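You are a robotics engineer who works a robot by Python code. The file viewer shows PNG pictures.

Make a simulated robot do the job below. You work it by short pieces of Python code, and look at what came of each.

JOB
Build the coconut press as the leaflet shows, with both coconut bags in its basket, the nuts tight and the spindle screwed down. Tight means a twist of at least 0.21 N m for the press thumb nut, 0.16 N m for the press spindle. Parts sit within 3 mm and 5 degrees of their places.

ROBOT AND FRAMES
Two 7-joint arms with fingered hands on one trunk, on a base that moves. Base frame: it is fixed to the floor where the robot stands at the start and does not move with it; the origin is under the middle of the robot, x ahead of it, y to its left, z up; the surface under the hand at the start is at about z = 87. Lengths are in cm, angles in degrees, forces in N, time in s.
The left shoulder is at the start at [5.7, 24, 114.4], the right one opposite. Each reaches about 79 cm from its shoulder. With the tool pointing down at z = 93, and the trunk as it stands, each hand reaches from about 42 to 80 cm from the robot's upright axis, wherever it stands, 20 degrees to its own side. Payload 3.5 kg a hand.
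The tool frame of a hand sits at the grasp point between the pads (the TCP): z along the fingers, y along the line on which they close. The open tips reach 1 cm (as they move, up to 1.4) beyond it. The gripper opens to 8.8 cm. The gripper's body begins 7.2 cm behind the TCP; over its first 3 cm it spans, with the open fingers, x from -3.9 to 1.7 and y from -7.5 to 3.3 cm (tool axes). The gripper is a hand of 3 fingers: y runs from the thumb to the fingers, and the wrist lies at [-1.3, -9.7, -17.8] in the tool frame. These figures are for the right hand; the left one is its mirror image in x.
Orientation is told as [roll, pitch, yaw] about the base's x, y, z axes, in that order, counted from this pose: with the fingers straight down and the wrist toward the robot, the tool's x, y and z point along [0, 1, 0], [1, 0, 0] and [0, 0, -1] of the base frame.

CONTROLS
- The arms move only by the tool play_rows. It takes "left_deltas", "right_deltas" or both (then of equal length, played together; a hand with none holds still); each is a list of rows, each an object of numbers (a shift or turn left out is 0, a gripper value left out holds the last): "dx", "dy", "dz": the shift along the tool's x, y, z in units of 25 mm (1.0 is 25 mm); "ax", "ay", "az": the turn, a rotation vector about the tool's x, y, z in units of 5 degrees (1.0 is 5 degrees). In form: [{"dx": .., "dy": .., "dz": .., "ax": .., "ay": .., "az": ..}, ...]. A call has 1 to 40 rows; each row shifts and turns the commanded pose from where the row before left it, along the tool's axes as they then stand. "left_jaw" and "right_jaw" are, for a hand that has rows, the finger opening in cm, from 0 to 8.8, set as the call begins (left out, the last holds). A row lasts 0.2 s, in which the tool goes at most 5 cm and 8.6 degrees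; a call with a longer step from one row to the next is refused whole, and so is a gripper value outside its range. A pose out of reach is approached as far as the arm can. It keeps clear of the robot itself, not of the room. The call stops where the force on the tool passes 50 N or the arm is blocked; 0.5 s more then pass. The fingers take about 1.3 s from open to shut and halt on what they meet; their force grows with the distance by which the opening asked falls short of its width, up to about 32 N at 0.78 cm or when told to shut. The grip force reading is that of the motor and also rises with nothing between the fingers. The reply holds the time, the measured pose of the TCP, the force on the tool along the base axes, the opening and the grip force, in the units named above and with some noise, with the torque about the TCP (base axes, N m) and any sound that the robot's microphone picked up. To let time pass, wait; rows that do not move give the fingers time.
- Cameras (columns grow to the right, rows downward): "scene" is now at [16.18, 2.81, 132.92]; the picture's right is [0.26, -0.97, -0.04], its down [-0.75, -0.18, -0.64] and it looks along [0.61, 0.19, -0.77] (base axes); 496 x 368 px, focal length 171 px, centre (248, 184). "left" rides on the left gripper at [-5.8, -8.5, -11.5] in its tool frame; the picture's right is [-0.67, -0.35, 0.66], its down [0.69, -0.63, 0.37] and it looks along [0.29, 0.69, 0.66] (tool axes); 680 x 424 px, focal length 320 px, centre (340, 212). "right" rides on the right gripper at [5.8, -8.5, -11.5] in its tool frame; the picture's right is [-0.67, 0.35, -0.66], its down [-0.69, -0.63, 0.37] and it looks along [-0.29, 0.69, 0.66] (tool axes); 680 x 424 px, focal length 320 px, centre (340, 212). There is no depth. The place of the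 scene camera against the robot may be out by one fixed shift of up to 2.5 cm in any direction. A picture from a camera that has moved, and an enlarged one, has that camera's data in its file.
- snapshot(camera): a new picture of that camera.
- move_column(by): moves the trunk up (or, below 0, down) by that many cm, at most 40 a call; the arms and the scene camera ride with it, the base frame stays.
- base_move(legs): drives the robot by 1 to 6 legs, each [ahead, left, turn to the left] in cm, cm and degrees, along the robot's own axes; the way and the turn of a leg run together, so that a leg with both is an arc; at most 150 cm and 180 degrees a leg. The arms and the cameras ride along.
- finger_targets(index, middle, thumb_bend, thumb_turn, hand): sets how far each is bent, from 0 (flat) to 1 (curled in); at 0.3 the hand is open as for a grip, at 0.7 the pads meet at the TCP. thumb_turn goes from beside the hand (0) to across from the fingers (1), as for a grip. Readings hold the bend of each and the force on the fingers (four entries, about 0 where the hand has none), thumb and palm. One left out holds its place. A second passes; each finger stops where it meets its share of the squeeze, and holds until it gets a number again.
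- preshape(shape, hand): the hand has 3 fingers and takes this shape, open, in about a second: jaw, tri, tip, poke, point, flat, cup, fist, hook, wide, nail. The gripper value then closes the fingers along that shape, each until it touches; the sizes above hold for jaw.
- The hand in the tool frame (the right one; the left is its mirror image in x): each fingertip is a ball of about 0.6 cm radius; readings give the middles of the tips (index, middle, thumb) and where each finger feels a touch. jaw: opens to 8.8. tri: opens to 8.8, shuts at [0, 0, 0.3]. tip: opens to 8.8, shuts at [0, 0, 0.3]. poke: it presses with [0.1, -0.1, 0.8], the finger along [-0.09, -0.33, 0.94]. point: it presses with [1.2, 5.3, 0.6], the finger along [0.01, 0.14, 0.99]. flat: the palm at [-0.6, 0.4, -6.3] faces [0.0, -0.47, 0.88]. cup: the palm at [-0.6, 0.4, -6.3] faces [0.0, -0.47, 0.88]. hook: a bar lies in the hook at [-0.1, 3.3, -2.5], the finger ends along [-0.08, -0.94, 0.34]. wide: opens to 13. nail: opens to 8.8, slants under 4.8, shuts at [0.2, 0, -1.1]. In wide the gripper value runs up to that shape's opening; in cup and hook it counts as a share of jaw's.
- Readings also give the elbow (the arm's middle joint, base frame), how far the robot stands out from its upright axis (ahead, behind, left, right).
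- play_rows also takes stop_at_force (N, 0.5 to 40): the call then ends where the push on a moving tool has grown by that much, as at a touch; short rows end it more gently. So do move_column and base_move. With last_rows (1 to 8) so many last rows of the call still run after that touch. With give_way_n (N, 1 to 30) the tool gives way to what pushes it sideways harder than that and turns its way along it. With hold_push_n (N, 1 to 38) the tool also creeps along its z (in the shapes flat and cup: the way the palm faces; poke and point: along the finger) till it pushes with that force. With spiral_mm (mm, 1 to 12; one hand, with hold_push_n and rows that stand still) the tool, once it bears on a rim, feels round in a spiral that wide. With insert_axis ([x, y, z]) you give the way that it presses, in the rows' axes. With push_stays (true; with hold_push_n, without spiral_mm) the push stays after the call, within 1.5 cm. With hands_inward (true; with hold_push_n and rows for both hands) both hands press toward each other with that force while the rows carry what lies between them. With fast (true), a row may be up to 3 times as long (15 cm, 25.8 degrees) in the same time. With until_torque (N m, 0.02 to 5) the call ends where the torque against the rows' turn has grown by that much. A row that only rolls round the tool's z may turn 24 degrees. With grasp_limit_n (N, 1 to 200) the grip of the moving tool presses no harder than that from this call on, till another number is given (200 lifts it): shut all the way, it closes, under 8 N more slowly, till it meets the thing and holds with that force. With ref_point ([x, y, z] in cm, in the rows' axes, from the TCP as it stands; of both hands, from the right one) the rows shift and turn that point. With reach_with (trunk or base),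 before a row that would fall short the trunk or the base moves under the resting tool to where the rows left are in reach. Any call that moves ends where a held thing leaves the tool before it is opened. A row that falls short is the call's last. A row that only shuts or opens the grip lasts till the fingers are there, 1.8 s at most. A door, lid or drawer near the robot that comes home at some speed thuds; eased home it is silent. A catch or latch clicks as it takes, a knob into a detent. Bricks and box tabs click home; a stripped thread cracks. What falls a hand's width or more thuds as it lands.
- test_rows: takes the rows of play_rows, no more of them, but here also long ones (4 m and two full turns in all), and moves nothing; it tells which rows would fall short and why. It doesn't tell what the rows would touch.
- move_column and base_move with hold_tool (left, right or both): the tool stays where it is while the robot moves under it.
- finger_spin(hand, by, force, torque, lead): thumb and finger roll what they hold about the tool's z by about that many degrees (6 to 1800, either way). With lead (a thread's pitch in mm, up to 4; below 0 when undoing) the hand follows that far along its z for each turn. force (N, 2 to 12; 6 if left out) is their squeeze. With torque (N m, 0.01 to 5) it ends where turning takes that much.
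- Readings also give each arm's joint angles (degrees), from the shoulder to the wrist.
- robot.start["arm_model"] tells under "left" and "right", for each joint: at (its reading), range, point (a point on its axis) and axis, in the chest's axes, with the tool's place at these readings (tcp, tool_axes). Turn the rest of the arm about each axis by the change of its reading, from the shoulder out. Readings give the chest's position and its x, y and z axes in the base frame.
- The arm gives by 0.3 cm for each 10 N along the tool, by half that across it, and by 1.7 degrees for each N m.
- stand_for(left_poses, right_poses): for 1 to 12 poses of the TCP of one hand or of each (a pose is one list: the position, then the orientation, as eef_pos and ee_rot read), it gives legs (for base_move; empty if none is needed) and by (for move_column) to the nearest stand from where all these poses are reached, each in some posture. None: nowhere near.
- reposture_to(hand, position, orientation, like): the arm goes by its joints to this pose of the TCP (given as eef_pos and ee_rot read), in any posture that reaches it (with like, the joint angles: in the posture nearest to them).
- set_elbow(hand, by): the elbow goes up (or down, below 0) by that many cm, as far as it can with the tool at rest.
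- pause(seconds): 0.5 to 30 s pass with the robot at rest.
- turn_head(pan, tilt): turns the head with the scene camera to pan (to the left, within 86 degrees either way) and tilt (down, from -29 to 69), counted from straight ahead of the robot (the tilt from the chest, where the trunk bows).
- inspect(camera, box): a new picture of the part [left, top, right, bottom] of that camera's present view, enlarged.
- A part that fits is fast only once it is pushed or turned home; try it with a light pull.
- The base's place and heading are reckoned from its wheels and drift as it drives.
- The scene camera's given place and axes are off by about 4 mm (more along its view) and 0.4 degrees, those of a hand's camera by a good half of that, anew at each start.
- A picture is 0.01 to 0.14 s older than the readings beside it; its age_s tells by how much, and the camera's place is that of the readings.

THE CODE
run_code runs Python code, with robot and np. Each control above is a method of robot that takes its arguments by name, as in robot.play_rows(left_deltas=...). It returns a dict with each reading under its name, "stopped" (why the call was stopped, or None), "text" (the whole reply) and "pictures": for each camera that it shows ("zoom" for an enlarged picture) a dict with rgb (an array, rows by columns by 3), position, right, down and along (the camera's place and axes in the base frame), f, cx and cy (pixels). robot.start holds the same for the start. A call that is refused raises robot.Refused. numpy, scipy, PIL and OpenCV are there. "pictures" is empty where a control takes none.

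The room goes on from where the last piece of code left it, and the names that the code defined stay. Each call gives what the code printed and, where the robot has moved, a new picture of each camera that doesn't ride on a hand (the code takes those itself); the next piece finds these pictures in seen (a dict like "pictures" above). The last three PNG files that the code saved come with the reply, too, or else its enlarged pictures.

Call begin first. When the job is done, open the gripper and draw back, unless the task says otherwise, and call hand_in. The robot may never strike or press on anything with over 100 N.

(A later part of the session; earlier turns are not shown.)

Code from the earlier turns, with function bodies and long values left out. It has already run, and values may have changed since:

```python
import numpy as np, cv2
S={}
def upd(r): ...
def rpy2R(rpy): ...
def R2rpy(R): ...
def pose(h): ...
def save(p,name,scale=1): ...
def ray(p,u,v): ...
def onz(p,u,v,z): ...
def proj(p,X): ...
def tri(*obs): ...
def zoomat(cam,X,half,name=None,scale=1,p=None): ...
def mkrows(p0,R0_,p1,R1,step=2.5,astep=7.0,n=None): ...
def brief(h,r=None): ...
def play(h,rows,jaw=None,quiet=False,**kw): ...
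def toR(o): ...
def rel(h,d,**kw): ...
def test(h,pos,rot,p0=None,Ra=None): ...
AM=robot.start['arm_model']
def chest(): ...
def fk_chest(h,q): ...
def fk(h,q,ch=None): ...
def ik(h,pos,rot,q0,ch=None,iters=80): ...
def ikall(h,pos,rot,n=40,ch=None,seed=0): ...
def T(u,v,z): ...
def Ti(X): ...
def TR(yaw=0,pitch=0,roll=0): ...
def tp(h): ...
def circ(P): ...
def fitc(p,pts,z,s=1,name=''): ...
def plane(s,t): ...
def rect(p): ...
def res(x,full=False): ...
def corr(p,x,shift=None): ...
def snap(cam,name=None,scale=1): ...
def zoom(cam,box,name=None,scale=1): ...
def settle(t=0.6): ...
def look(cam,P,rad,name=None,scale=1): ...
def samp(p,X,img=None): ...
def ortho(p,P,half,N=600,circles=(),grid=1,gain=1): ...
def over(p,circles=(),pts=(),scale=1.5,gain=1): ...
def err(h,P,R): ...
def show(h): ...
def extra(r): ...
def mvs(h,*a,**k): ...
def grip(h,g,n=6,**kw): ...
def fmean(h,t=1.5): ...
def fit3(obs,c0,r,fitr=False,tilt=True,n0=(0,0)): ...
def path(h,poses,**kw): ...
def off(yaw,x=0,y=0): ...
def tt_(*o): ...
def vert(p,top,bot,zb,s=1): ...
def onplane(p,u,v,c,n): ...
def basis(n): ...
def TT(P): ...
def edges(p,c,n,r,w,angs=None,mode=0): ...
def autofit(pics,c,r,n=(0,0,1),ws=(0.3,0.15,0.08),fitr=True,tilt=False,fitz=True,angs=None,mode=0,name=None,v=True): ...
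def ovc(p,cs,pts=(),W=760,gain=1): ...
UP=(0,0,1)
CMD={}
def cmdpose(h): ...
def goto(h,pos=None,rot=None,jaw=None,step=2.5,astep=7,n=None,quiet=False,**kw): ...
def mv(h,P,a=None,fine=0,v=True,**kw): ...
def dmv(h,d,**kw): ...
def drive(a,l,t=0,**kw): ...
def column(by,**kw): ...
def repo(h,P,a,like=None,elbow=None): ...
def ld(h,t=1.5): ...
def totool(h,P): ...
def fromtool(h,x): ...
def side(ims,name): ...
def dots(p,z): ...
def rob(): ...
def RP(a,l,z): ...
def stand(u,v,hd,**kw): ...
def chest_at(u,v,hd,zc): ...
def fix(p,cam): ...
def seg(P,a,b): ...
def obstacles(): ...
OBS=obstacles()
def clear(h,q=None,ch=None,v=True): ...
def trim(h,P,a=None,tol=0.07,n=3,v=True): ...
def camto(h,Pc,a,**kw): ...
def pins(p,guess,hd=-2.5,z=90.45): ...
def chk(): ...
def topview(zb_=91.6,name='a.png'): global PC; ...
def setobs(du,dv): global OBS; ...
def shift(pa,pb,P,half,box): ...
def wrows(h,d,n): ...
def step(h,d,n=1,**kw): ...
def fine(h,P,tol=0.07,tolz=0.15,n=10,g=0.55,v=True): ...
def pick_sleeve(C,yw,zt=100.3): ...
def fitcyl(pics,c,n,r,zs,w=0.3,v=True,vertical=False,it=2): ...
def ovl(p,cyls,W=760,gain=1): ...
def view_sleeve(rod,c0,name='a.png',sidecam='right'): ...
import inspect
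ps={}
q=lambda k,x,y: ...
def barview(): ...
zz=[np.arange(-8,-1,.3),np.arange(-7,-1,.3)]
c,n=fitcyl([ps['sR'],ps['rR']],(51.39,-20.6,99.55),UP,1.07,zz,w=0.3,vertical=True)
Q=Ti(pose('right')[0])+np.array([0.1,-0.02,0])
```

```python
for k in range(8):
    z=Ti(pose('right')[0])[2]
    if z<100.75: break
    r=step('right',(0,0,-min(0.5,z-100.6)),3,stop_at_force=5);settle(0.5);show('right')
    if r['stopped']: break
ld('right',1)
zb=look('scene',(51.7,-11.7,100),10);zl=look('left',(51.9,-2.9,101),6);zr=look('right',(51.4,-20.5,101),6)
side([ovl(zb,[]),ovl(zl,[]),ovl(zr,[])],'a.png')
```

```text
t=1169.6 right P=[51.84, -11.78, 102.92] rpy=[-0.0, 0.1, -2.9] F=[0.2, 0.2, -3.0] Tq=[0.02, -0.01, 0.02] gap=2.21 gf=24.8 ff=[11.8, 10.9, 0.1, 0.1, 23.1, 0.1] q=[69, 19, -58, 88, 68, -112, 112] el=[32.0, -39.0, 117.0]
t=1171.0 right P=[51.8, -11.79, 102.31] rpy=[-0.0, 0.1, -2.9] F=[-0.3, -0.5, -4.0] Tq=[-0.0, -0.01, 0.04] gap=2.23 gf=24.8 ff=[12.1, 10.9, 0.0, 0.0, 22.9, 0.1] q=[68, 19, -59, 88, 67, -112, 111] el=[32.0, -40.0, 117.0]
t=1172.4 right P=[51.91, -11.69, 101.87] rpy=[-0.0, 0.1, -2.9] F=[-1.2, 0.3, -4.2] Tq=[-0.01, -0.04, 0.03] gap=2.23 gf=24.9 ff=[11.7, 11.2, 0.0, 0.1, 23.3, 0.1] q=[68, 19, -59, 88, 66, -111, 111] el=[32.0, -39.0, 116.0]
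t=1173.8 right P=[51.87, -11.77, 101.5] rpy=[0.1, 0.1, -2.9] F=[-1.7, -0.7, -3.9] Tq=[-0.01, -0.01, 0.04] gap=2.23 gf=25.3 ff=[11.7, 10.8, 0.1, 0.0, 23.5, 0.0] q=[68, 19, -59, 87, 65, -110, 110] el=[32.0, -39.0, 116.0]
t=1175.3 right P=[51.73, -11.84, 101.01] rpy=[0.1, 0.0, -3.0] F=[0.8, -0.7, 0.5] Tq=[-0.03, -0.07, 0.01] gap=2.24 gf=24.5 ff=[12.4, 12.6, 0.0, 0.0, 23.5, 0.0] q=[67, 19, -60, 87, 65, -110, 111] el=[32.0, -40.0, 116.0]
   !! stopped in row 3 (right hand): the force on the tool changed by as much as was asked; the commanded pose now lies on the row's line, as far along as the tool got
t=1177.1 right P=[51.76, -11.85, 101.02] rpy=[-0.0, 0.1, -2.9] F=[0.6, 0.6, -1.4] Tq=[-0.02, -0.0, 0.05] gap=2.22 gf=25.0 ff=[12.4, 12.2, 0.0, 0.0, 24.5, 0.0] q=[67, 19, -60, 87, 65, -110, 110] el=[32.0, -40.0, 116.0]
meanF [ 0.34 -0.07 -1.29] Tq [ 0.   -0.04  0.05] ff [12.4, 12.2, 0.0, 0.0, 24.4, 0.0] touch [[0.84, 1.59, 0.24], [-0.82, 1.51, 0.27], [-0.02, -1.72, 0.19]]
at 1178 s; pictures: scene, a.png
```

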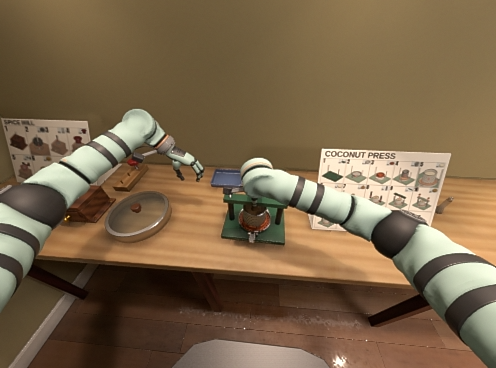

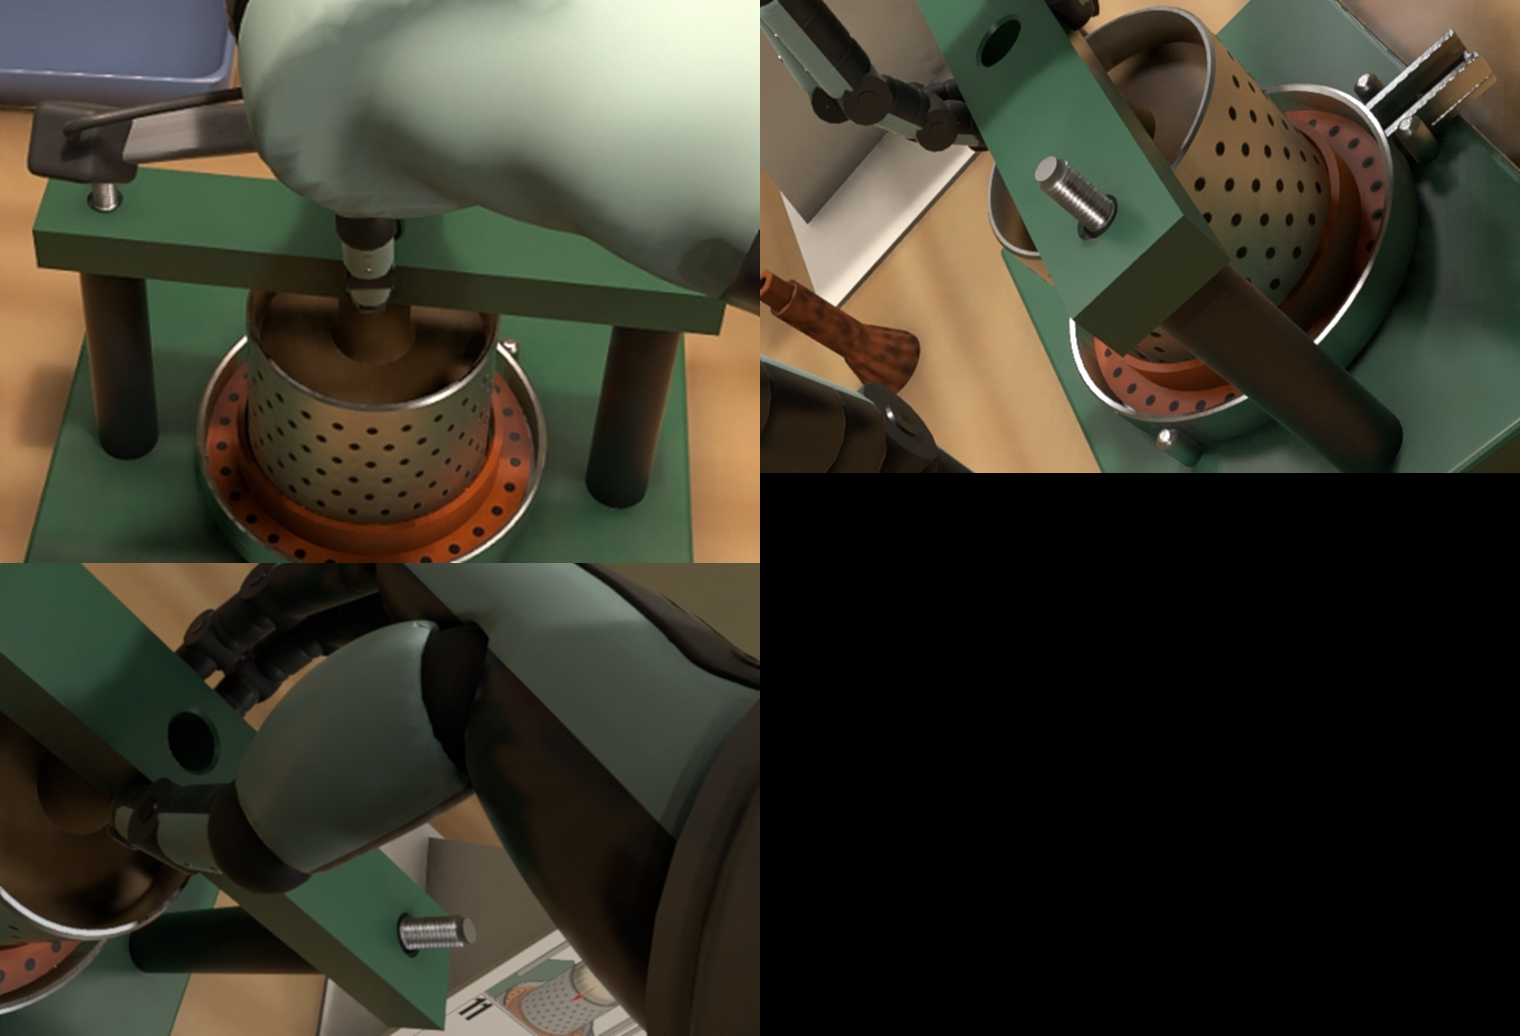

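```python
grip('right',5.0,n=5);settle(0.5)
mvs('right',(51.75,-11.8,107),-3,step=0.6,stop_at_force=5)
mvs('right',(47,-30,118),10)
zb=look('scene',(51.7,-11.7,98),11);zl=look('left',(51.9,-6,100),9)
side([ovl(zb,[]),ovl(zl,[])],'a.png')
```

```text
t=1180.2 right P=[51.77, -11.72, 101.03] rpy=[-0.1, 0.0, -2.9] F=[0.0, -0.2, -0.3] Tq=[0.0, 0.0, -0.02] gap=4.97 gf=0.0 ff=[0.0, 0.1, 0.1, 0.0, 0.0, 0.0] q=[67, 18, -60, 87, 65, -109, 110] el=[32.0, -40.0, 116.0]
   tips [[0.71, 3.12, 0.42], [-0.68, 3.11, 0.36], [0.01, -3.2, 0.25]]
t=1184.0 right P=[51.76, -11.97, 106.91] rpy=[-0.1, 0.0, -2.9] F=[-0.1, -0.4, -0.5] Tq=[-0.0, -0.01, 0.04] gap=4.97 gf=0.0 ff=[0.1, 0.1, 0.1, 0.0, 0.1, 0.0] q=[72, 20, -55, 90, 74, -118, 113] el=[33.0, -39.0, 118.0]
t=1187.3 right P=[47.11, -30.13, 117.96] rpy=[0.1, 0.3, 10.1] F=[-0.3, 0.0, -0.8] Tq=[-0.01, -0.02, 0.02] gap=4.97 gf=0.1 ff=[0.0, 0.0, 0.0, 0.1, 0.0, 0.1] q=[64, 54, -34, 118, 100, -119, 94] el=[28.0, -57.0, 123.0]
at 1187 s; pictures: scene, a.png
```

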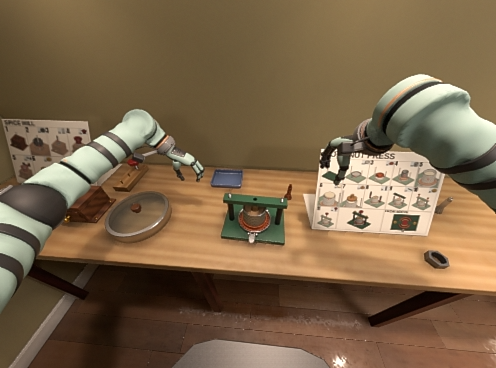

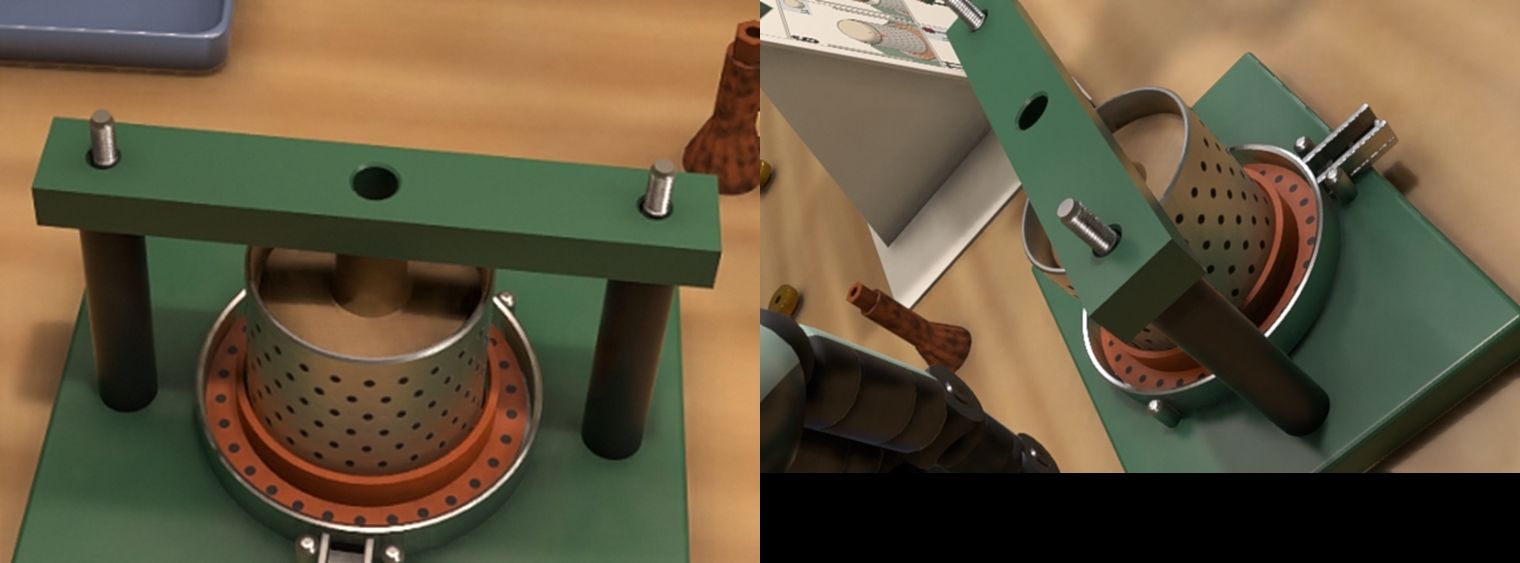

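```python
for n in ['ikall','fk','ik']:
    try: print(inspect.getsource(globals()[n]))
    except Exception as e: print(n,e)
print([l for l in settle(0.5)['text'].split('\n') if l.startswith('stands')])
src=open('/workdir/lib.py').read();i=src.find('def ikall');print(src[i-1500:i+1200])
```

```text
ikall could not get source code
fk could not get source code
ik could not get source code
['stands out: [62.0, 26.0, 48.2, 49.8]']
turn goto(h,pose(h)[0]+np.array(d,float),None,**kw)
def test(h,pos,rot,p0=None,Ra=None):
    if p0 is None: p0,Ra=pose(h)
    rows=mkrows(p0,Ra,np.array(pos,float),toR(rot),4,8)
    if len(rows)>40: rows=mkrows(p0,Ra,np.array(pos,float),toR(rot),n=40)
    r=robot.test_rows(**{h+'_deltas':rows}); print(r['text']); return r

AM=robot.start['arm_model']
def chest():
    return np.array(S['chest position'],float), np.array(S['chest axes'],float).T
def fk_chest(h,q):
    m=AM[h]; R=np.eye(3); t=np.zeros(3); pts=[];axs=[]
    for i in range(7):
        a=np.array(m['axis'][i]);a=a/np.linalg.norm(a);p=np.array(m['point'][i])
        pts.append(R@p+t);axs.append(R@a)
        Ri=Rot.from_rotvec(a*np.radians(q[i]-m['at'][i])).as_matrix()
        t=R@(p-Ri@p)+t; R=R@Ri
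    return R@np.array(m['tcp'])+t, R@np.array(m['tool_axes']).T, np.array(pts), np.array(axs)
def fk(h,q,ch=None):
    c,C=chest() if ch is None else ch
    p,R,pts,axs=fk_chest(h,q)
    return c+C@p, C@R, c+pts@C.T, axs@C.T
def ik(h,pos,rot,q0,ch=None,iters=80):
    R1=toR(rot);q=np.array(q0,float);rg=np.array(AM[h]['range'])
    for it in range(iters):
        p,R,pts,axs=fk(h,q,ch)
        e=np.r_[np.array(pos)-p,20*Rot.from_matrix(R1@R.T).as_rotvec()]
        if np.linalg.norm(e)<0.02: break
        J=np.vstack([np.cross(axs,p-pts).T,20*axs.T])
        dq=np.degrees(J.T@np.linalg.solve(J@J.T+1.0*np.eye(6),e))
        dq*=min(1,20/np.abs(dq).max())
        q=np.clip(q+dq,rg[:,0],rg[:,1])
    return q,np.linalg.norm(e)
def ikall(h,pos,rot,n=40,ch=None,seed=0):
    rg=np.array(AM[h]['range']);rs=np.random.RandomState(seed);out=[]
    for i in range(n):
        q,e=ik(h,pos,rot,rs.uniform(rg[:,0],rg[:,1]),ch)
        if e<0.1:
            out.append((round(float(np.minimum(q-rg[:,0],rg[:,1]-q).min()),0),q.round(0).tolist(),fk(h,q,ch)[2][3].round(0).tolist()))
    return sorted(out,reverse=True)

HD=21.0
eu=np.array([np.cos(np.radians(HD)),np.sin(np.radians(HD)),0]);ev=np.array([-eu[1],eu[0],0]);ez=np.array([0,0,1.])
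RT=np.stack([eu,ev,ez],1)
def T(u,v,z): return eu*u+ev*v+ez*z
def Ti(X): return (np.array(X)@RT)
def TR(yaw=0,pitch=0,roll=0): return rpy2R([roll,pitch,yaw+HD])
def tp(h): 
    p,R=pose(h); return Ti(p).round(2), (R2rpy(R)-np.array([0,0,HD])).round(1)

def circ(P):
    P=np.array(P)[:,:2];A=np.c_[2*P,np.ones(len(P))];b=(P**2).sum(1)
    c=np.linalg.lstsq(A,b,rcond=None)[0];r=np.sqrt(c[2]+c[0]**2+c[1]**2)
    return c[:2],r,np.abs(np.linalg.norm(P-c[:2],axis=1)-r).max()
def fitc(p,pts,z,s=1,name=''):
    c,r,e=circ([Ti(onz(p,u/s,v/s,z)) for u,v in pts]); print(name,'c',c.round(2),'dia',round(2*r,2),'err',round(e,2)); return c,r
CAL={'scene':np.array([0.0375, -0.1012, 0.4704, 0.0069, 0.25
at 1188 s; pictures: scene
```

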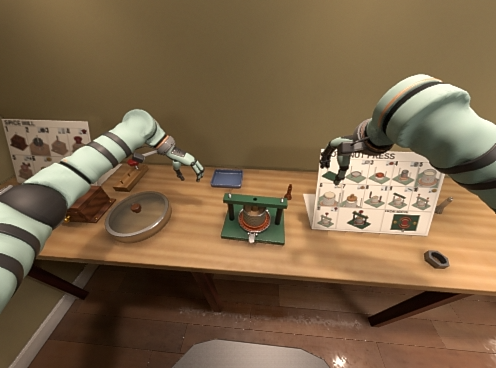

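```python
_obs0=obstacles
def obstacles():
    o=_obs0()
    vv,uu=np.meshgrid(np.linspace(-23.5,-1.8,23),[-1.6,0,1.6])
    o['bar']=np.c_[(52+uu).ravel(),vv.ravel(),np.full(vv.size,101.4)]
    return o
setobs(-0.3,0.8)
import itertools,time
def search(h,P,stands,yaws,zcs,seeds):
    res=[];rg=np.array(AM[h]['range'])
    for st in stands:
        for zc in zcs:
            ch=chest_at(*st,zc)
            for yw in yaws:
                R=TR(yw);sx=1 if h=='right' else -1
                W=T(*P)+R@np.array([-1.3*sx,-9.7,-17.8]);sh=ch[0]+ch[1]@np.array([5.5,-23.3*sx,2.8])
                if np.linalg.norm(W-sh)>58: continue
                for s in seeds:
                    q,e=ik(h,T(*P),R,s,ch,iters=30)
                    if e<0.1:
                        m=np.minimum(q-rg[:,0],rg[:,1]-q).min();c=clear(h,q,ch,v=False)
                        c=[x for x in c if not(x[1]=='hand' and x[2]=='table')]
                        res.append((round(min(c[0][0],m/5),1),round(m),st,zc,yw,q.round(0).astype(int).tolist(),c[:2]))
    return sorted(res,key=lambda x:-x[0])
seeds=[[60,45,-40,60,75,-70,0],[70,80,-80,50,90,-50,0],[40,90,-30,50,120,-60,-40]]
t=time.time()
r1=search('left',(80.7,-47.7,88.1),[(11,v,hd) for v in (-5,-15,-25,-35) for hd in (-45,-65,-85)],(-45,-60,-75,-90),(120,128),seeds)
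print(time.time()-t)
for x in r1[:14]: print(x)
```

```text
0.9664788246154785
(2.5, 56, (11, -5, -85), 120, -60, [25, 73, -23, 58, 86, -49, 24], [(2.5, 'hand', 'wall'), (3.0, 'wrist', 'wall')])
(2.5, 57, (11, -5, -85), 120, -60, [35, 81, -49, 59, 97, -38, 23], [(2.5, 'hand', 'wall'), (2.6, 'fore', 'leaflet')])
(2.5, 59, (11, -15, -65), 120, -60, [41, 60, -29, 61, 79, -57, 21], [(2.5, 'hand', 'wall'), (3.0, 'wrist', 'wall')])
(2.5, 60, (11, -15, -65), 120, -60, [48, 67, -50, 62, 87, -47, 23], [(2.5, 'hand', 'wall'), (3.0, 'wrist', 'wall')])
(2.5, 65, (11, -25, -65), 120, -60, [21, 74, -24, 79, 84, -50, 23], [(2.5, 'hand', 'wall'), (3.0, 'wrist', 'wall')])
(2.5, 64, (11, -25, -65), 120, -60, [33, 83, -47, 80, 90, -37, 24], [(2.5, 'fore', 'leaflet'), (2.5, 'hand', 'wall')])
(2.4, 57, (11, -15, -85), 120, -60, [-3, 90, -19, 77, 92, -31, 27], [(2.4, 'fore', 'leaflet'), (2.5, 'hand', 'wall')])
(2.3, 60, (11, -15, -65), 120, -60, [61, 71, -77, 62, 98, -35, 22], [(2.3, 'fore', 'leaflet'), (2.5, 'hand', 'wall')])
(2.0, 64, (11, -15, -65), 120, -45, [41, 59, -31, 66, 66, -62, 48], [(2.0, 'fore', 'leaflet'), (2.1, 'hand', 'wall')])
(1.9, 60, (11, -5, -85), 120, -45, [26, 73, -24, 62, 71, -55, 52], [(1.9, 'fore', 'leaflet'), (2.1, 'hand', 'wall')])
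(1.8, 48, (11, -5, -85), 120, -75, [27, 71, -21, 50, 103, -52, -7], [(1.8, 'wrist', 'wall'), (2.8, 'fore', 'wall')])
(1.8, 30, (11, -5, -85), 120, -75, [44, 82, -66, 51, 134, -35, -18], [(1.8, 'wrist', 'wall'), (2.8, 'fore', 'wall')])
(1.8, 48, (11, -5, -85), 120, -75, [32, 77, -39, 50, 115, -44, -10], [(1.8, 'wrist', 'wall'), (2.8, 'fore', 'wall')])
(1.8, 51, (11, -15, -65), 120, -75, [43, 58, -27, 53, 94, -59, -6], [(1.8, 'wrist', 'wall'), (2.8, 'fore', 'wall')])
at 1188 s; pictures: none, as the robot has not moved
```

```python
def search2(h,P,stands,yaws,zcs,seeds):
    r=search(h,P,stands,yaws,zcs,seeds);o=[]
    for x in r:
        ch=chest_at(*x[2],x[3]);c=[y for y in clear(h,x[5],ch,v=False) if y[2] not in('wall','table')]
        o.append((c[0][0],x[1],x[2],x[3],x[4],x[5],Ti(fk(h,x[5],ch)[2][3]).round(0).tolist(),c[:3]))
    return sorted([y for y in o if y[1]>=25],key=lambda y:-y[0])
r1=search2('left',(80.7,-47.7,88.1),[(10,v,hd) for v in (-10,-15,-20,-25,-30) for hd in (-40,-50,-60,-70)],(-62,-70),(120,126),seeds)
for x in r1[:12]: print(x)
print()
r2=search2('right',(80.7,-71.8,88.1),[(u,v,hd) for u in (4,10) for v in (-85,-95,-105,-115) for hd in (30,45,60,75)],(40,50,60),(120,126),seeds)
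for x in r2[:14]: print(x)
```

```text
(4.1, 66, (10, -20, -70), 120, -70, [23, 73, -22, 68, 97, -51, 2], [63.0, -15.0, 112.0], [(4.1, 'fore', 'leaflet'), (4.2, 'cam', 'strut'), (5.9, 'upper', 'bar')])
(3.5, 57, (10, -15, -70), 120, -70, [41, 72, -44, 59, 104, -45, 0], [63.0, -15.0, 113.0], [(3.5, 'fore', 'leaflet'), (4.1, 'cam', 'strut'), (5.9, 'camarm', 'strut')])
(3.5, 65, (10, -25, -60), 120, -70, [33, 65, -25, 67, 95, -57, -1], [61.0, -15.0, 110.0], [(3.5, 'fore', 'leaflet'), (3.9, 'cam', 'strut'), (3.9, 'upper', 'bar')])
(3.4, 57, (10, -15, -70), 120, -70, [34, 65, -25, 59, 93, -55, 2], [62.0, -15.0, 110.0], [(3.4, 'cam', 'strut'), (3.9, 'fore', 'leaflet'), (4.4, 'upper', 'bar')])
(3.3, 55, (10, -20, -60), 120, -70, [42, 58, -28, 57, 91, -59, -1], [61.0, -16.0, 109.0], [(3.3, 'upper', 'bar'), (3.7, 'fore', 'leaflet'), (3.9, 'cam', 'strut')])
(3.2, 56, (10, -20, -60), 120, -70, [48, 64, -46, 58, 101, -50, -2], [62.0, -15.0, 112.0], [(3.2, 'fore', 'leaflet'), (3.7, 'cam', 'strut'), (5.5, 'camarm', 'strut')])
(3.2, 60, (10, -25, -60), 120, -70, [40, 72, -44, 67, 104, -46, -3], [62.0, -16.0, 113.0], [(3.2, 'fore', 'leaflet'), (3.9, 'cam', 'strut'), (5.7, 'camarm', 'strut')])
(3.1, 70, (10, -20, -70), 120, -62, [23, 74, -23, 72, 88, -50, 18], [63.0, -14.0, 112.0], [(3.1, 'fore', 'leaflet'), (3.5, 'cam', 'strut'), (5.4, 'camarm', 'strut')])
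(3.1, 57, (10, -20, -70), 120, -70, [32, 80, -43, 69, 107, -40, -1], [64.0, -15.0, 115.0], [(3.1, 'fore', 'leaflet'), (3.7, 'cam', 'strut'), (5.5, 'camarm', 'strut')])
(3.1, 62, (10, -25, -70), 120, -70, [12, 79, -18, 75, 102, -45, -1], [63.0, -15.0, 114.0], [(3.1, 'fore', 'leaflet'), (4.1, 'cam', 'strut'), (5.8, 'camarm', 'strut')])
(3.0, 60, (10, -20, -60), 120, -62, [41, 59, -29, 62, 83, -57, 13], [61.0, -15.0, 109.0], [(3.0, 'cam', 'strut'), (3.0, 'fore', 'leaflet'), (3.3, 'upper', 'bar')])
(3.0, 60, (10, -20, -60), 120, -62, [48, 66, -49, 62, 92, -47, 14], [62.0, -15.0, 113.0], [(3.0, 'fore', 'leaflet'), (3.3, 'cam', 'strut'), (5.1, 'camarm', 'strut')])

(7.6, 37, (10, -115, 75), 120, 60, [48, 57, -28, 39, 80, -55, 13], [60.0, -104.0, 110.0], [(7.6, 'cam', 'leaflet'), (8.9, 'cam', 'strut'), (9.2, 'fore', 'cones')])
(7.5, 66, (10, -85, 45), 120, 60, [41, 57, -30, 68, 86, -60, 8], [58.0, -103.0, 108.0], [(7.5, 'cam', 'leaflet'), (7.7, 'fore', 'cones'), (8.8, 'cam', 'strut')])
(7.4, 61, (10, -105, 75), 120, 60, [52, 86, -78, 69, 102, -27, 22], [65.0, -103.0, 120.0], [(7.4, 'cam', 'leaflet'), (8.8, 'cam', 'strut'), (8.9, 'fore', 'leaflet')])
(7.3, 45, (4, -95, 60), 120, 60, [48, 65, -45, 47, 104, -49, -4], [56.0, -100.0, 112.0], [(7.3, 'cam', 'leaflet'), (8.0, 'fore', 'leaflet'), (8.6, 'cam', 'strut')])
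(7.3, 60, (10, -85, 45), 120, 60, [62, 69, -75, 69, 104, -36, 5], [60.0, -102.0, 117.0], [(7.3, 'cam', 'leaflet'), (8.3, 'fore', 'leaflet'), (8.6, 'cam', 'strut')])
(7.3, 51, (10, -85, 45), 126, 60, [41, 48, -32, 53, 85, -52, -5], [56.0, -100.0, 112.0], [(7.3, 'cam', 'leaflet'), (7.9, 'fore', 'leaflet'), (8.7, 'cam', 'strut')])
(7.3, 69, (10, -95, 60), 120, 60, [33, 66, -27, 71, 83, -56, 18], [62.0, -105.0, 110.0], [(7.3, 'cam', 'leaflet'), (8.8, 'cam', 'strut'), (9.1, 'fore', 'leaflet')])
(7.3, 59, (10, -95, 75), 120, 60, [-2, 88, -18, 82, 92, -33, 21], [64.0, -104.0, 117.0], [(7.3, 'cam', 'leaflet'), (8.4, 'cam', 'strut'), (8.9, 'fore', 'leaflet')])
(7.3, 53, (10, -105, 75), 126, 60, [46, 74, -76, 55, 106, -24, 11], [63.0, -101.0, 121.0], [(7.3, 'cam', 'leaflet'), (8.3, 'fore', 'leaflet'), (8.8, 'cam', 'strut')])
(7.3, 38, (10, -115, 75), 120, 60, [53, 62, -49, 40, 93, -47, 13], [61.0, -104.0, 113.0], [(7.3, 'cam', 'leaflet'), (8.7, 'cam', 'strut'), (8.8, 'fore', 'leaflet')])
(7.2, 51, (4, -85, 60), 120, 60, [31, 79, -40, 62, 113, -43, -9], [56.0, -99.0, 115.0], [(7.2, 'cam', 'leaflet'), (7.5, 'fore', 'leaflet'), (8.5, 'cam', 'strut')])
(7.2, 39, (10, -85, 30), 120, 60, [66, 36, -49, 41, 94, -56, -7], [55.0, -99.0, 111.0], [(7.2, 'cam', 'leaflet'), (7.6, 'fore', 'leaflet'), (8.7, 'cam', 'strut')])
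(7.2, 51, (10, -85, 45), 126, 60, [46, 53, -49, 53, 95, -44, -5], [57.0, -100.0, 115.0], [(7.2, 'cam', 'leaflet'), (7.9, 'fore', 'leaflet'), (8.6, 'cam', 'strut')])
(7.2, 59, (10, -85, 60), 120, 60, [25, 88, -44, 83, 99, -32, 10], [62.0, -102.0, 118.0], [(7.2, 'cam', 'leaflet'), (8.4, 'fore', 'leaflet'), (8.5, 'cam', 'strut')])
at 1188 s; pictures: none, as the robot has not moved
```

```python
mvs('left',(53,10,118),-60)
mvs('left',(50,5,124),-10)
mvs('right',(42,-36,122),10)
upd(robot.preshape(shape='tip',hand='left'));settle(0.5);print(S['left_fingertips'],S['left_finger_gap'])
drive(0,0,-70-rob()[1])
stand(10,-20,-70)
upd(robot.turn_head(pan=50,tilt=35));settle(0.6)
show('left');show('right');snap('scene','a.png',2)
```

```text
t=1190.4 left P=[53.15, 10.01, 117.79] rpy=[0.2, -0.3, -59.8] F=[0.4, 0.1, -0.3] Tq=[0.02, -0.01, 0.01] gap=3.98 gf=0.1 ff=[0.1, 0.1, 0.0, 0.1, 0.0, 0.1] q=[68, 64, -42, 84, 129, -89, -2] el=[24.0, 31.0, 127.0]
t=1193.0 left P=[49.81, 4.93, 123.88] rpy=[0.3, 0.0, -9.9] F=[0.2, -0.3, 0.3] Tq=[0.0, -0.02, 0.01] gap=3.98 gf=0.0 ff=[0.1, 0.0, 0.0, 0.0, 0.1, 0.0] q=[88, 70, -58, 108, 106, -94, 77] el=[24.0, 30.0, 135.0]
t=1194.8 right P=[42.06, -36.31, 121.83] rpy=[0.1, 0.2, 10.1] F=[0.1, 0.4, 0.1] Tq=[-0.04, 0.01, -0.01] gap=4.97 gf=0.1 ff=[0.0, 0.0, 0.0, 0.0, 0.1, 0.0] q=[61, 70, -25, 127, 113, -118, 93] el=[22.0, -62.0, 127.0]
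[[-0.04, 4.86, 0.16], [0.78, -0.28, -4.08], [0.07, -4.93, 0.14]] 8.25
robot u,v,hd [  0.25 -14.58] -69.8 stop None
robot (array([  9.07468444, -20.36469009]), -69.9) stop None
t=1204.7 left P=[44.51, -61.31, 124.02] rpy=[0.2, 0.0, -80.5] F=[0.2, 0.7, -0.7] Tq=[-0.02, -0.02, -0.01] gap=8.25 gf=0.0 ff=[0.0, 0.0, 0.0, 0.0, 0.0, 0.1] q=[87, 70, -58, 108, 106, -94, 77] el=[59.0, -28.0, 134.0]
t=1204.7 right P=[2.92, -67.63, 122.0] rpy=[0.1, 0.3, -60.5] F=[1.0, -0.4, -0.7] Tq=[0.01, -0.01, -0.02] gap=4.97 gf=0.1 ff=[0.0, 0.1, 0.0, 0.0, 0.0, 0.0] q=[61, 70, -25, 127, 113, -118, 93] el=[-29.0, -58.0, 127.0]
at 1205 s; pictures: scene, a.png
```

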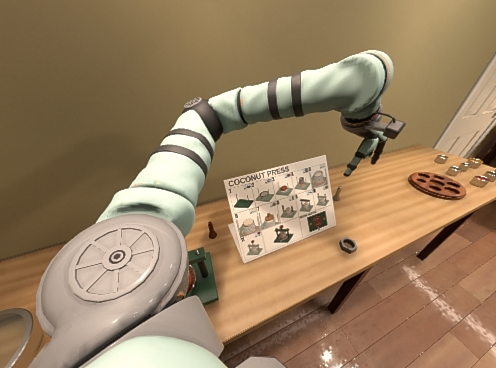

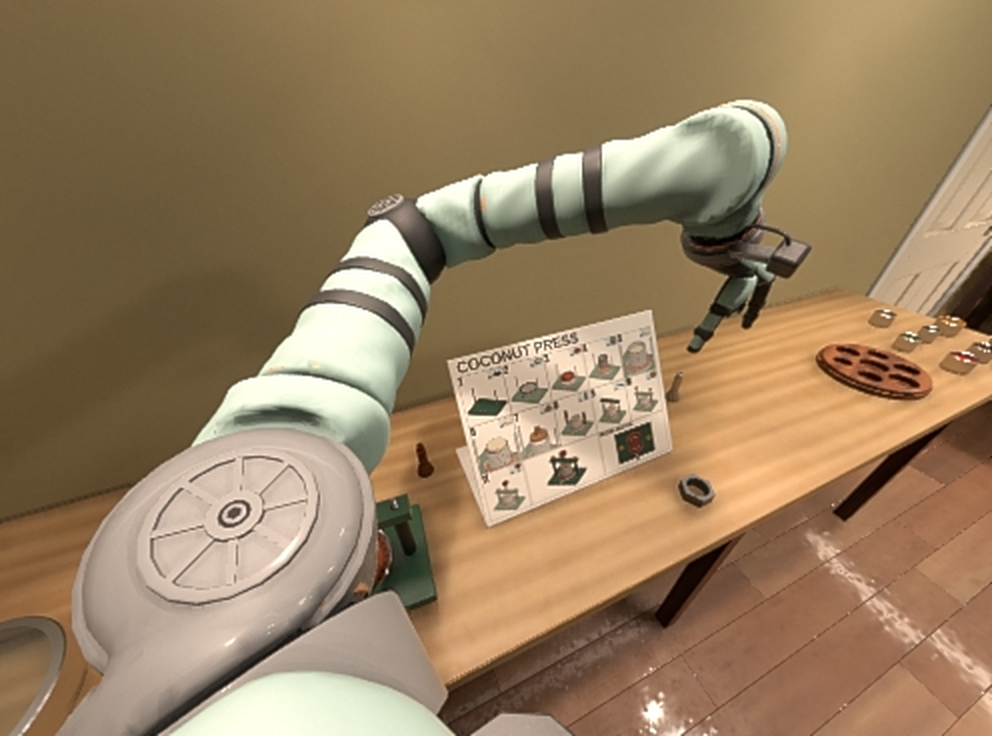

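```python
column(-5.5)
p=snap('scene')
im=over(p,pts=[(66.2,-32.9,113.4),(66.2,-75.6,113.4),(51,-32.9,87),(51,-75.6,87),(70.3,-32.9,87),(51.35,-20.65,103.2),(87.2,-20,87),(87.2,0,87),(87.2,-10,87)],scale=3);im.save('a.png')
test('left',T(76,-44,119),TR(-70))
mvs('left',(62,-50,120),-72)
mvs('left',(76,-44,119),-70);clear('left')
snap('left','b.png',1.5)
```

```text
chest [  8.9 -20.2 120.8] [-28.4, 17.0]
every row is in reach
left fingertips at the last pose, as now bent (base frame): [[90.1, -17.5, 118.6], [87.3, -13.0, 122.8], [83.6, -10.0, 118.7]]
t=1209.4 left P=[62.11, -49.94, 119.85] rpy=[-0.0, -0.2, -72.5] F=[-0.2, 0.5, -0.3] Tq=[-0.01, -0.02, 0.06] gap=8.25 gf=0.0 ff=[0.0, 0.1, 0.0, 0.0, 0.0, 0.0] q=[78, 105, -54, 109, 118, -79, 50] el=[61.0, -12.0, 131.0]
t=1212.4 left P=[76.27, -43.92, 118.72] rpy=[-0.3, -0.1, -70.3] F=[-0.2, 0.8, -0.4] Tq=[0.0, 0.03, 0.04] gap=8.25 gf=0.1 ff=[0.0, 0.0, 0.0, 0.0, 0.1, 0.0] q=[70, 111, -58, 87, 131, -72, 16] el=[60.0, -9.0, 132.0]
   clear [(6.9, 'wrist', 'wall'), (7.5, 'hand', 'wall'), (8.3, 'fore', 'wall'), (12.0, 'camarm', 'wall')]
at 1212 s; pictures: scene, a.png, b.png
```

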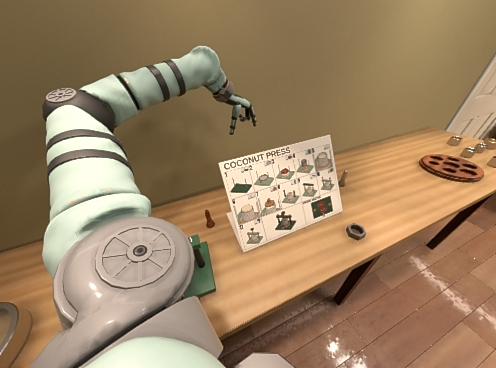

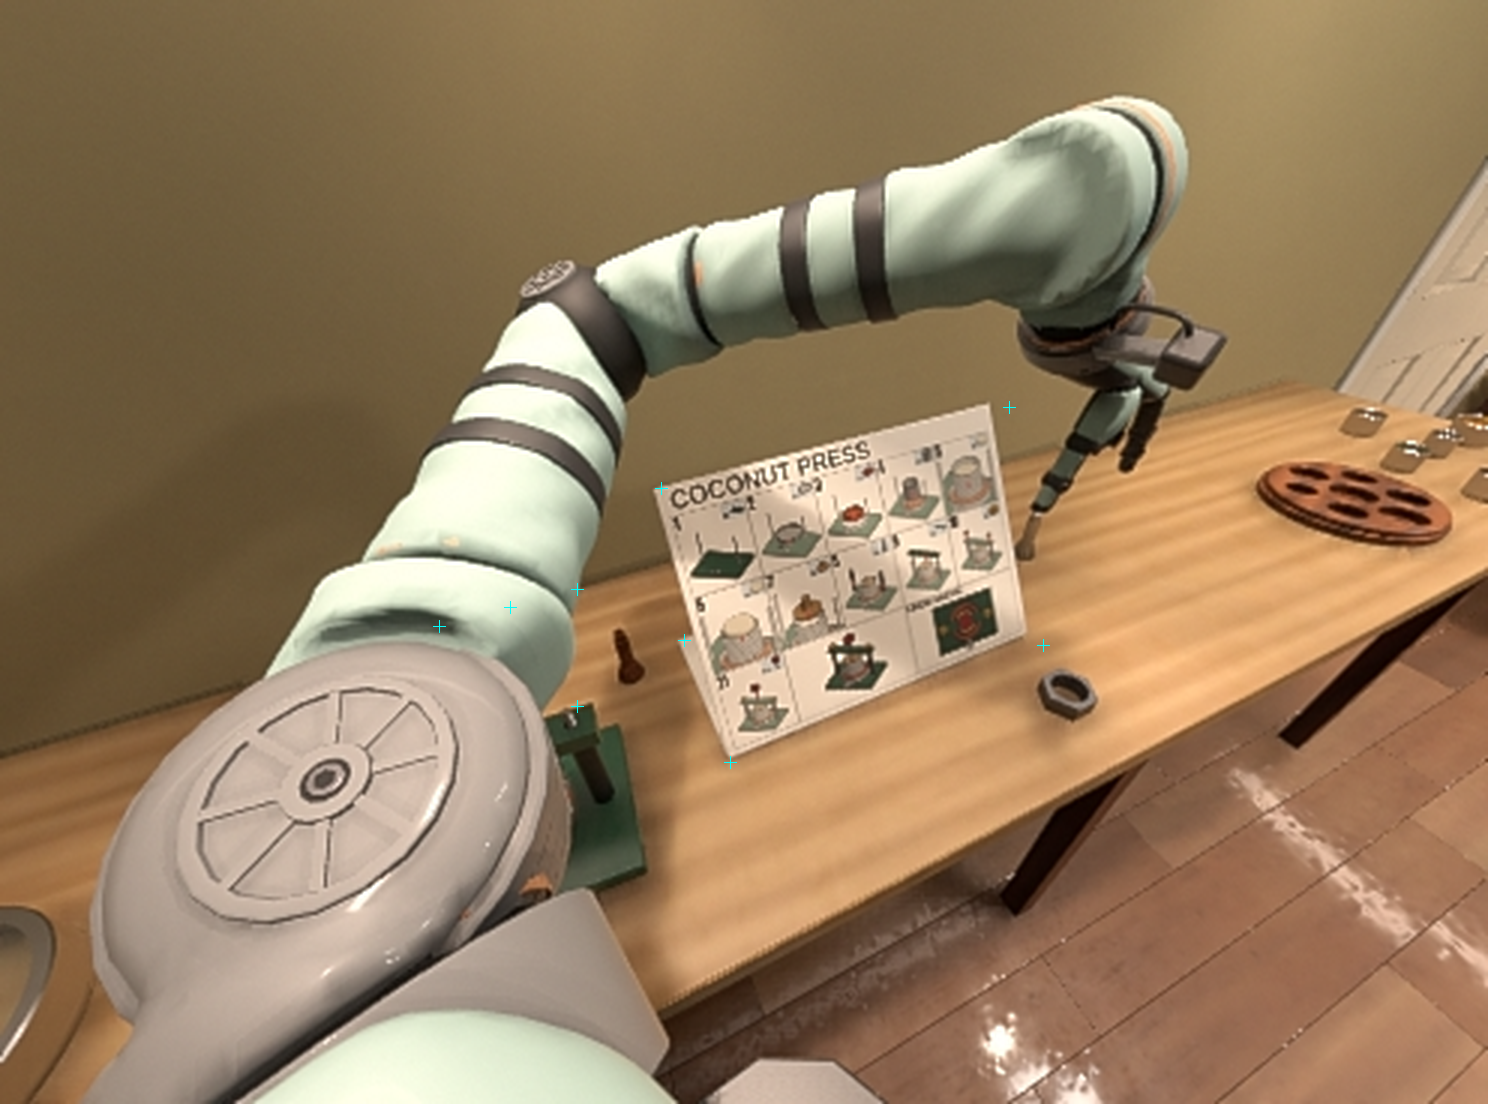

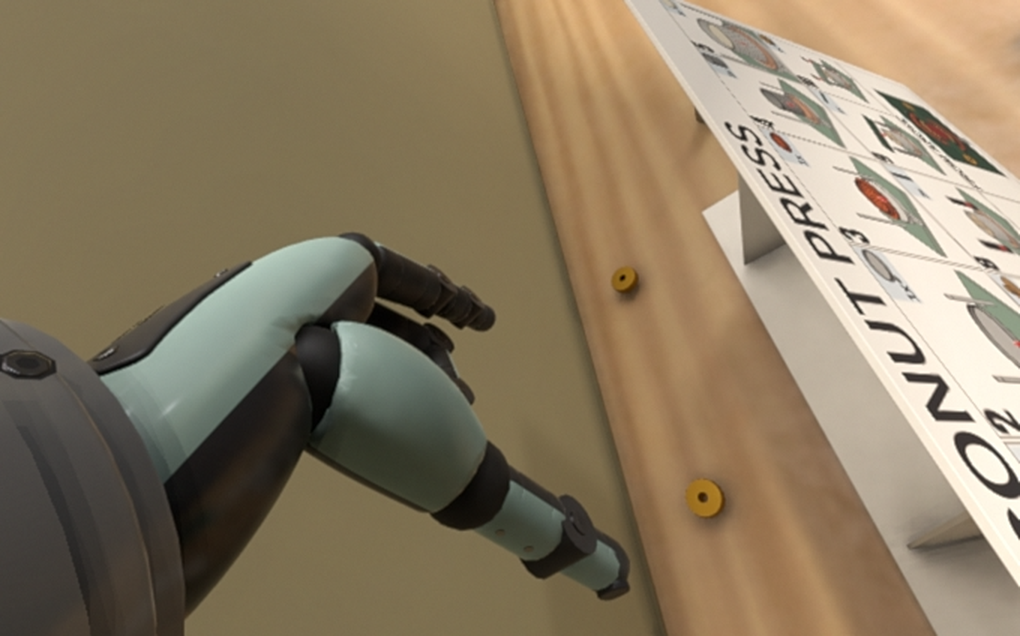

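```python
pa=snap('left')
f=lambda x,y,z:Ti(onz(pa,x/1.5,y/1.5,z)).round(2)
print('nut1',f(703,497,88.45),'nut2',f(622.5,278,88.45))
print('back edge',f(497,0,87),f(560,230,87),f(620,470,87),f(663,630,87))
print('leaflet top',f(626,0,113.4),f(1010,620,113.4),f(830,300,113.4))
print('foot',f(703,212,87),f(935,633,87),'struts',f(746,264,87),f(908,546,87))
g=lambda x,y,z:Ti(onz(p,x/3,y/3,z)).round(2)
print('scene TL',g(655,488,113.4),'TR',g(990,403,113.4),'BL',g(731,756,87),'BR',g(1027,636,87),'foot',g(677,642,87),'rod',g(570,715,103.2))
```

```text
nut1 [ 81.44 -46.16  88.45] nut2 [ 82.61 -70.22  88.45]
back edge [  92.51 -159.43   87.  ] [ 89.64 -83.86  87.  ] [ 88.97 -50.71  87.  ] [ 88.44 -37.5   87.  ]
leaflet top [ 68.18 -69.89 113.4 ] [ 67.23 -36.99 113.4 ] [ 67.04 -45.91 113.4 ]
foot [ 72.44 -73.97  87.  ] [ 70.75 -35.7   87.  ] struts [ 70.96 -65.61  87.  ] [ 69.86 -40.42  87.  ]
scene TL [ 66.47 -32.34 113.4 ] TR [ 68.31 -74.56 113.4 ] BL [ 51.66 -33.21  87.  ] BR [ 53.05 -74.95  87.  ] foot [ 70.39 -31.8   87.  ] rod [ 50.78 -19.96 103.2 ]
at 1212 s; pictures: none, as the robot has not moved
```

```python
def setobs2(ref,new,ang):
    "model point ref (u,v) lies at new; frame turned by ang"
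    global OBS,WL
    c,s=np.cos(np.radians(ang)),np.sin(np.radians(ang));M=np.array([[c,-s],[s,c]])
    OBS={k:np.c_[(v[:,:2]-ref)@M.T+new,v[:,2]] for k,v in obstacles().items()}
    WL=(M@(np.array([88.0,ref[1]])-ref)+new,M@np.array([1.,0]))
def clear(h,q=None,ch=None,v=True):
    q=S[h+'_joint angles'] if q is None else q
    p,R,pts,ax=fk(h,q,ch);sx=1 if h=='right' else -1
    tl=lambda x,y,z:Ti(p+R@np.array([sx*x,y,z]))
    sh,el,wr=Ti(pts[1]),Ti(pts[3]),Ti(pts[5])
    caps={'upper':(sh,el,6.5),'fore':(el,wr,5.0),'wrist':(wr,tl(-1.3,-4.5,-12.5),4.6),'hand':(tl(-1,-3,-10),tl(-0.5,2,-7),2.6),'cam':(tl(6,-8.7,-12),tl(6.6,-10,-13.3),2.4),'camarm':(tl(6,-9.5,-13),tl(0,-6,-13),1.2)}
    out=[]
    for k,(a,b,r) in caps.items():
        for n,P in OBS.items(): out.append((round(float(seg(P,a,b).min()-r),1),k,n))
        out.append((round(float(min((WL[0]-a[:2])@WL[1],(WL[0]-b[:2])@WL[1])-r),1),k,'wall'))
        if max(a[0],b[0])>30 and k!='hand': out.append((round(float(min(a[2],b[2])-r-87),1),k,'table'))
    out.sort()
    if v: print('   clear',out[:4])
    return out
setobs2(np.array([66.5,-33.7]),np.array([66.6,-32.3]),2.3);print(WL)
N1=np.array([81.44,-46.16]);yn=-68
def predict(h,P,R,q=None):
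    q=S[h+'_joint angles'] if q is None else q
    q,e=ik(h,T(*P),R,q);print('pred',np.round(P,1),round(e,2),q.round(0).astype(int).tolist(),'el',Ti(fk(h,q)[2][3]).round(0));clear(h,q);return q
mvs('left',(*N1,110),yn,step=1.2);clear('left')
qq=None
for z in (104,98,93,88.1): qq=predict('left',(*N1,z),TR(yn),qq)
```

```text
(array([ 88.08267949, -31.43716646]), array([0.9991944 , 0.04013179]))
t=1215.2 left P=[81.7, -46.49, 109.92] rpy=[-0.2, -0.3, -68.0] F=[0.7, -0.6, 0.4] Tq=[0.01, -0.0, -0.02] gap=8.25 gf=0.0 ff=[0.0, 0.1, 0.0, 0.0, 0.0, 0.0] q=[62, 101, -62, 74, 127, -59, 6] el=[62.0, -13.0, 128.0]
   clear [(2.9, 'wrist', 'wall'), (3.4, 'hand', 'wall'), (4.3, 'fore', 'wall'), (8.0, 'camarm', 'wall')]
pred [ 81.4 -46.2 104. ] 0.01 [56, 98, -65, 76, 125, -49, 2] el [ 63. -14. 127.]
   clear [(2.9, 'wrist', 'wall'), (3.5, 'hand', 'wall'), (3.7, 'cam', 'leaflet'), (4.3, 'fore', 'wall')]
pred [ 81.4 -46.2  98. ] 0.01 [51, 95, -67, 74, 123, -40, -2] el [ 63. -14. 124.]
   clear [(2.7, 'cam', 'leaflet'), (2.9, 'wrist', 'wall'), (3.5, 'hand', 'wall'), (4.3, 'fore', 'wall')]
pred [ 81.4 -46.2  93. ] 0.01 [47, 90, -68, 71, 122, -34, -7] el [ 63. -15. 122.]
   clear [(2.6, 'fore', 'leaflet'), (2.9, 'wrist', 'wall'), (3.5, 'hand', 'wall'), (4.3, 'fore', 'wall')]
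pred [ 81.4 -46.2  88.1] 0.01 [43, 84, -68, 66, 123, -29, -12] el [ 63. -17. 119.]
   clear [(2.3, 'fore', 'leaflet'), (2.9, 'wrist', 'wall'), (3.5, 'hand', 'wall'), (3.8, 'cam', 'strut')]
at 1215 s; pictures: scene
```

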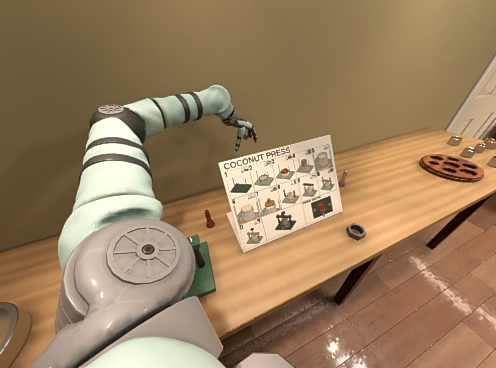

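```python
upd(robot.set_elbow(hand='left',by=-5));CMD.pop('left',None);settle(0.6);show('left');clear('left')
grip('left',4.6,n=4)
v1=look('left',(*N1,88.45),3)
mvs('left',(*N1,104),yn,step=0.8,stop_at_force=4);clear('left')
mvs('left',(*N1,98),yn,step=0.8,stop_at_force=4);clear('left')
v2=look('left',(*N1,88.45),3)
side([ortho(v1,(*N1,88.45),2.5,N=600,grid=0.5,gain=1.3),ortho(v2,(*N1,88.45),2.5,N=600,grid=0.5,gain=1.3)],'a.png')
look('scene',(70,-36,112),14,'b.png',2);
```

```text
t=1217.1 left P=[81.71, -46.51, 109.92] rpy=[-0.2, -0.3, -68.0] F=[0.3, 0.7, 0.7] Tq=[0.05, 0.0, 0.0] gap=8.25 gf=0.1 ff=[0.0, 0.0, 0.0, 0.0, 0.1, 0.0] q=[38, 96, -26, 73, 120, -70, 12] el=[63.0, -13.0, 124.0]
   clear [(2.8, 'wrist', 'wall'), (3.4, 'hand', 'wall'), (4.2, 'fore', 'wall'), (7.9, 'camarm', 'wall')]
t=1218.8 left P=[81.71, -46.49, 109.93] rpy=[-0.2, -0.3, -68.0] F=[-0.6, 0.3, -0.2] Tq=[-0.02, -0.0, 0.02] gap=4.65 gf=0.3 ff=[0.1, 0.0, 0.0, 0.0, 0.1, 0.1] q=[38, 96, -26, 73, 120, -70, 12] el=[63.0, -13.0, 124.0]
   tips [[0.01, 2.87, 0.33], [0.61, -0.27, -3.88], [-0.05, -3.01, 0.29]]
t=1222.1 left P=[81.28, -45.8, 104.06] rpy=[0.2, 0.0, -68.1] F=[-0.1, 0.1, -0.7] Tq=[-0.03, -0.03, 0.01] gap=4.65 gf=0.0 ff=[0.0, 0.1, 0.0, 0.0, 0.1, 0.1] q=[29, 95, -27, 76, 116, -60, 9] el=[63.0, -12.0, 123.0]
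   clear [(3.1, 'wrist', 'wall'), (3.6, 'hand', 'wall'), (3.7, 'cam', 'leaflet'), (4.5, 'fore', 'wall')]
t=1225.4 left P=[81.48, -45.87, 97.88] rpy=[0.2, 0.0, -68.1] F=[-0.0, -0.6, 1.1] Tq=[-0.0, 0.04, 0.06] gap=4.65 gf=0.0 ff=[0.1, 0.1, 0.0, 0.0, 0.0, 0.0] q=[26, 90, -28, 75, 111, -53, 6] el=[63.0, -12.0, 120.0]
   clear [(2.5, 'cam', 'leaflet'), (3.1, 'wrist', 'wall'), (3.7, 'hand', 'wall'), (3.9, 'fore', 'leaflet')]
at 1225 s; pictures: scene, a.png, b.png
```

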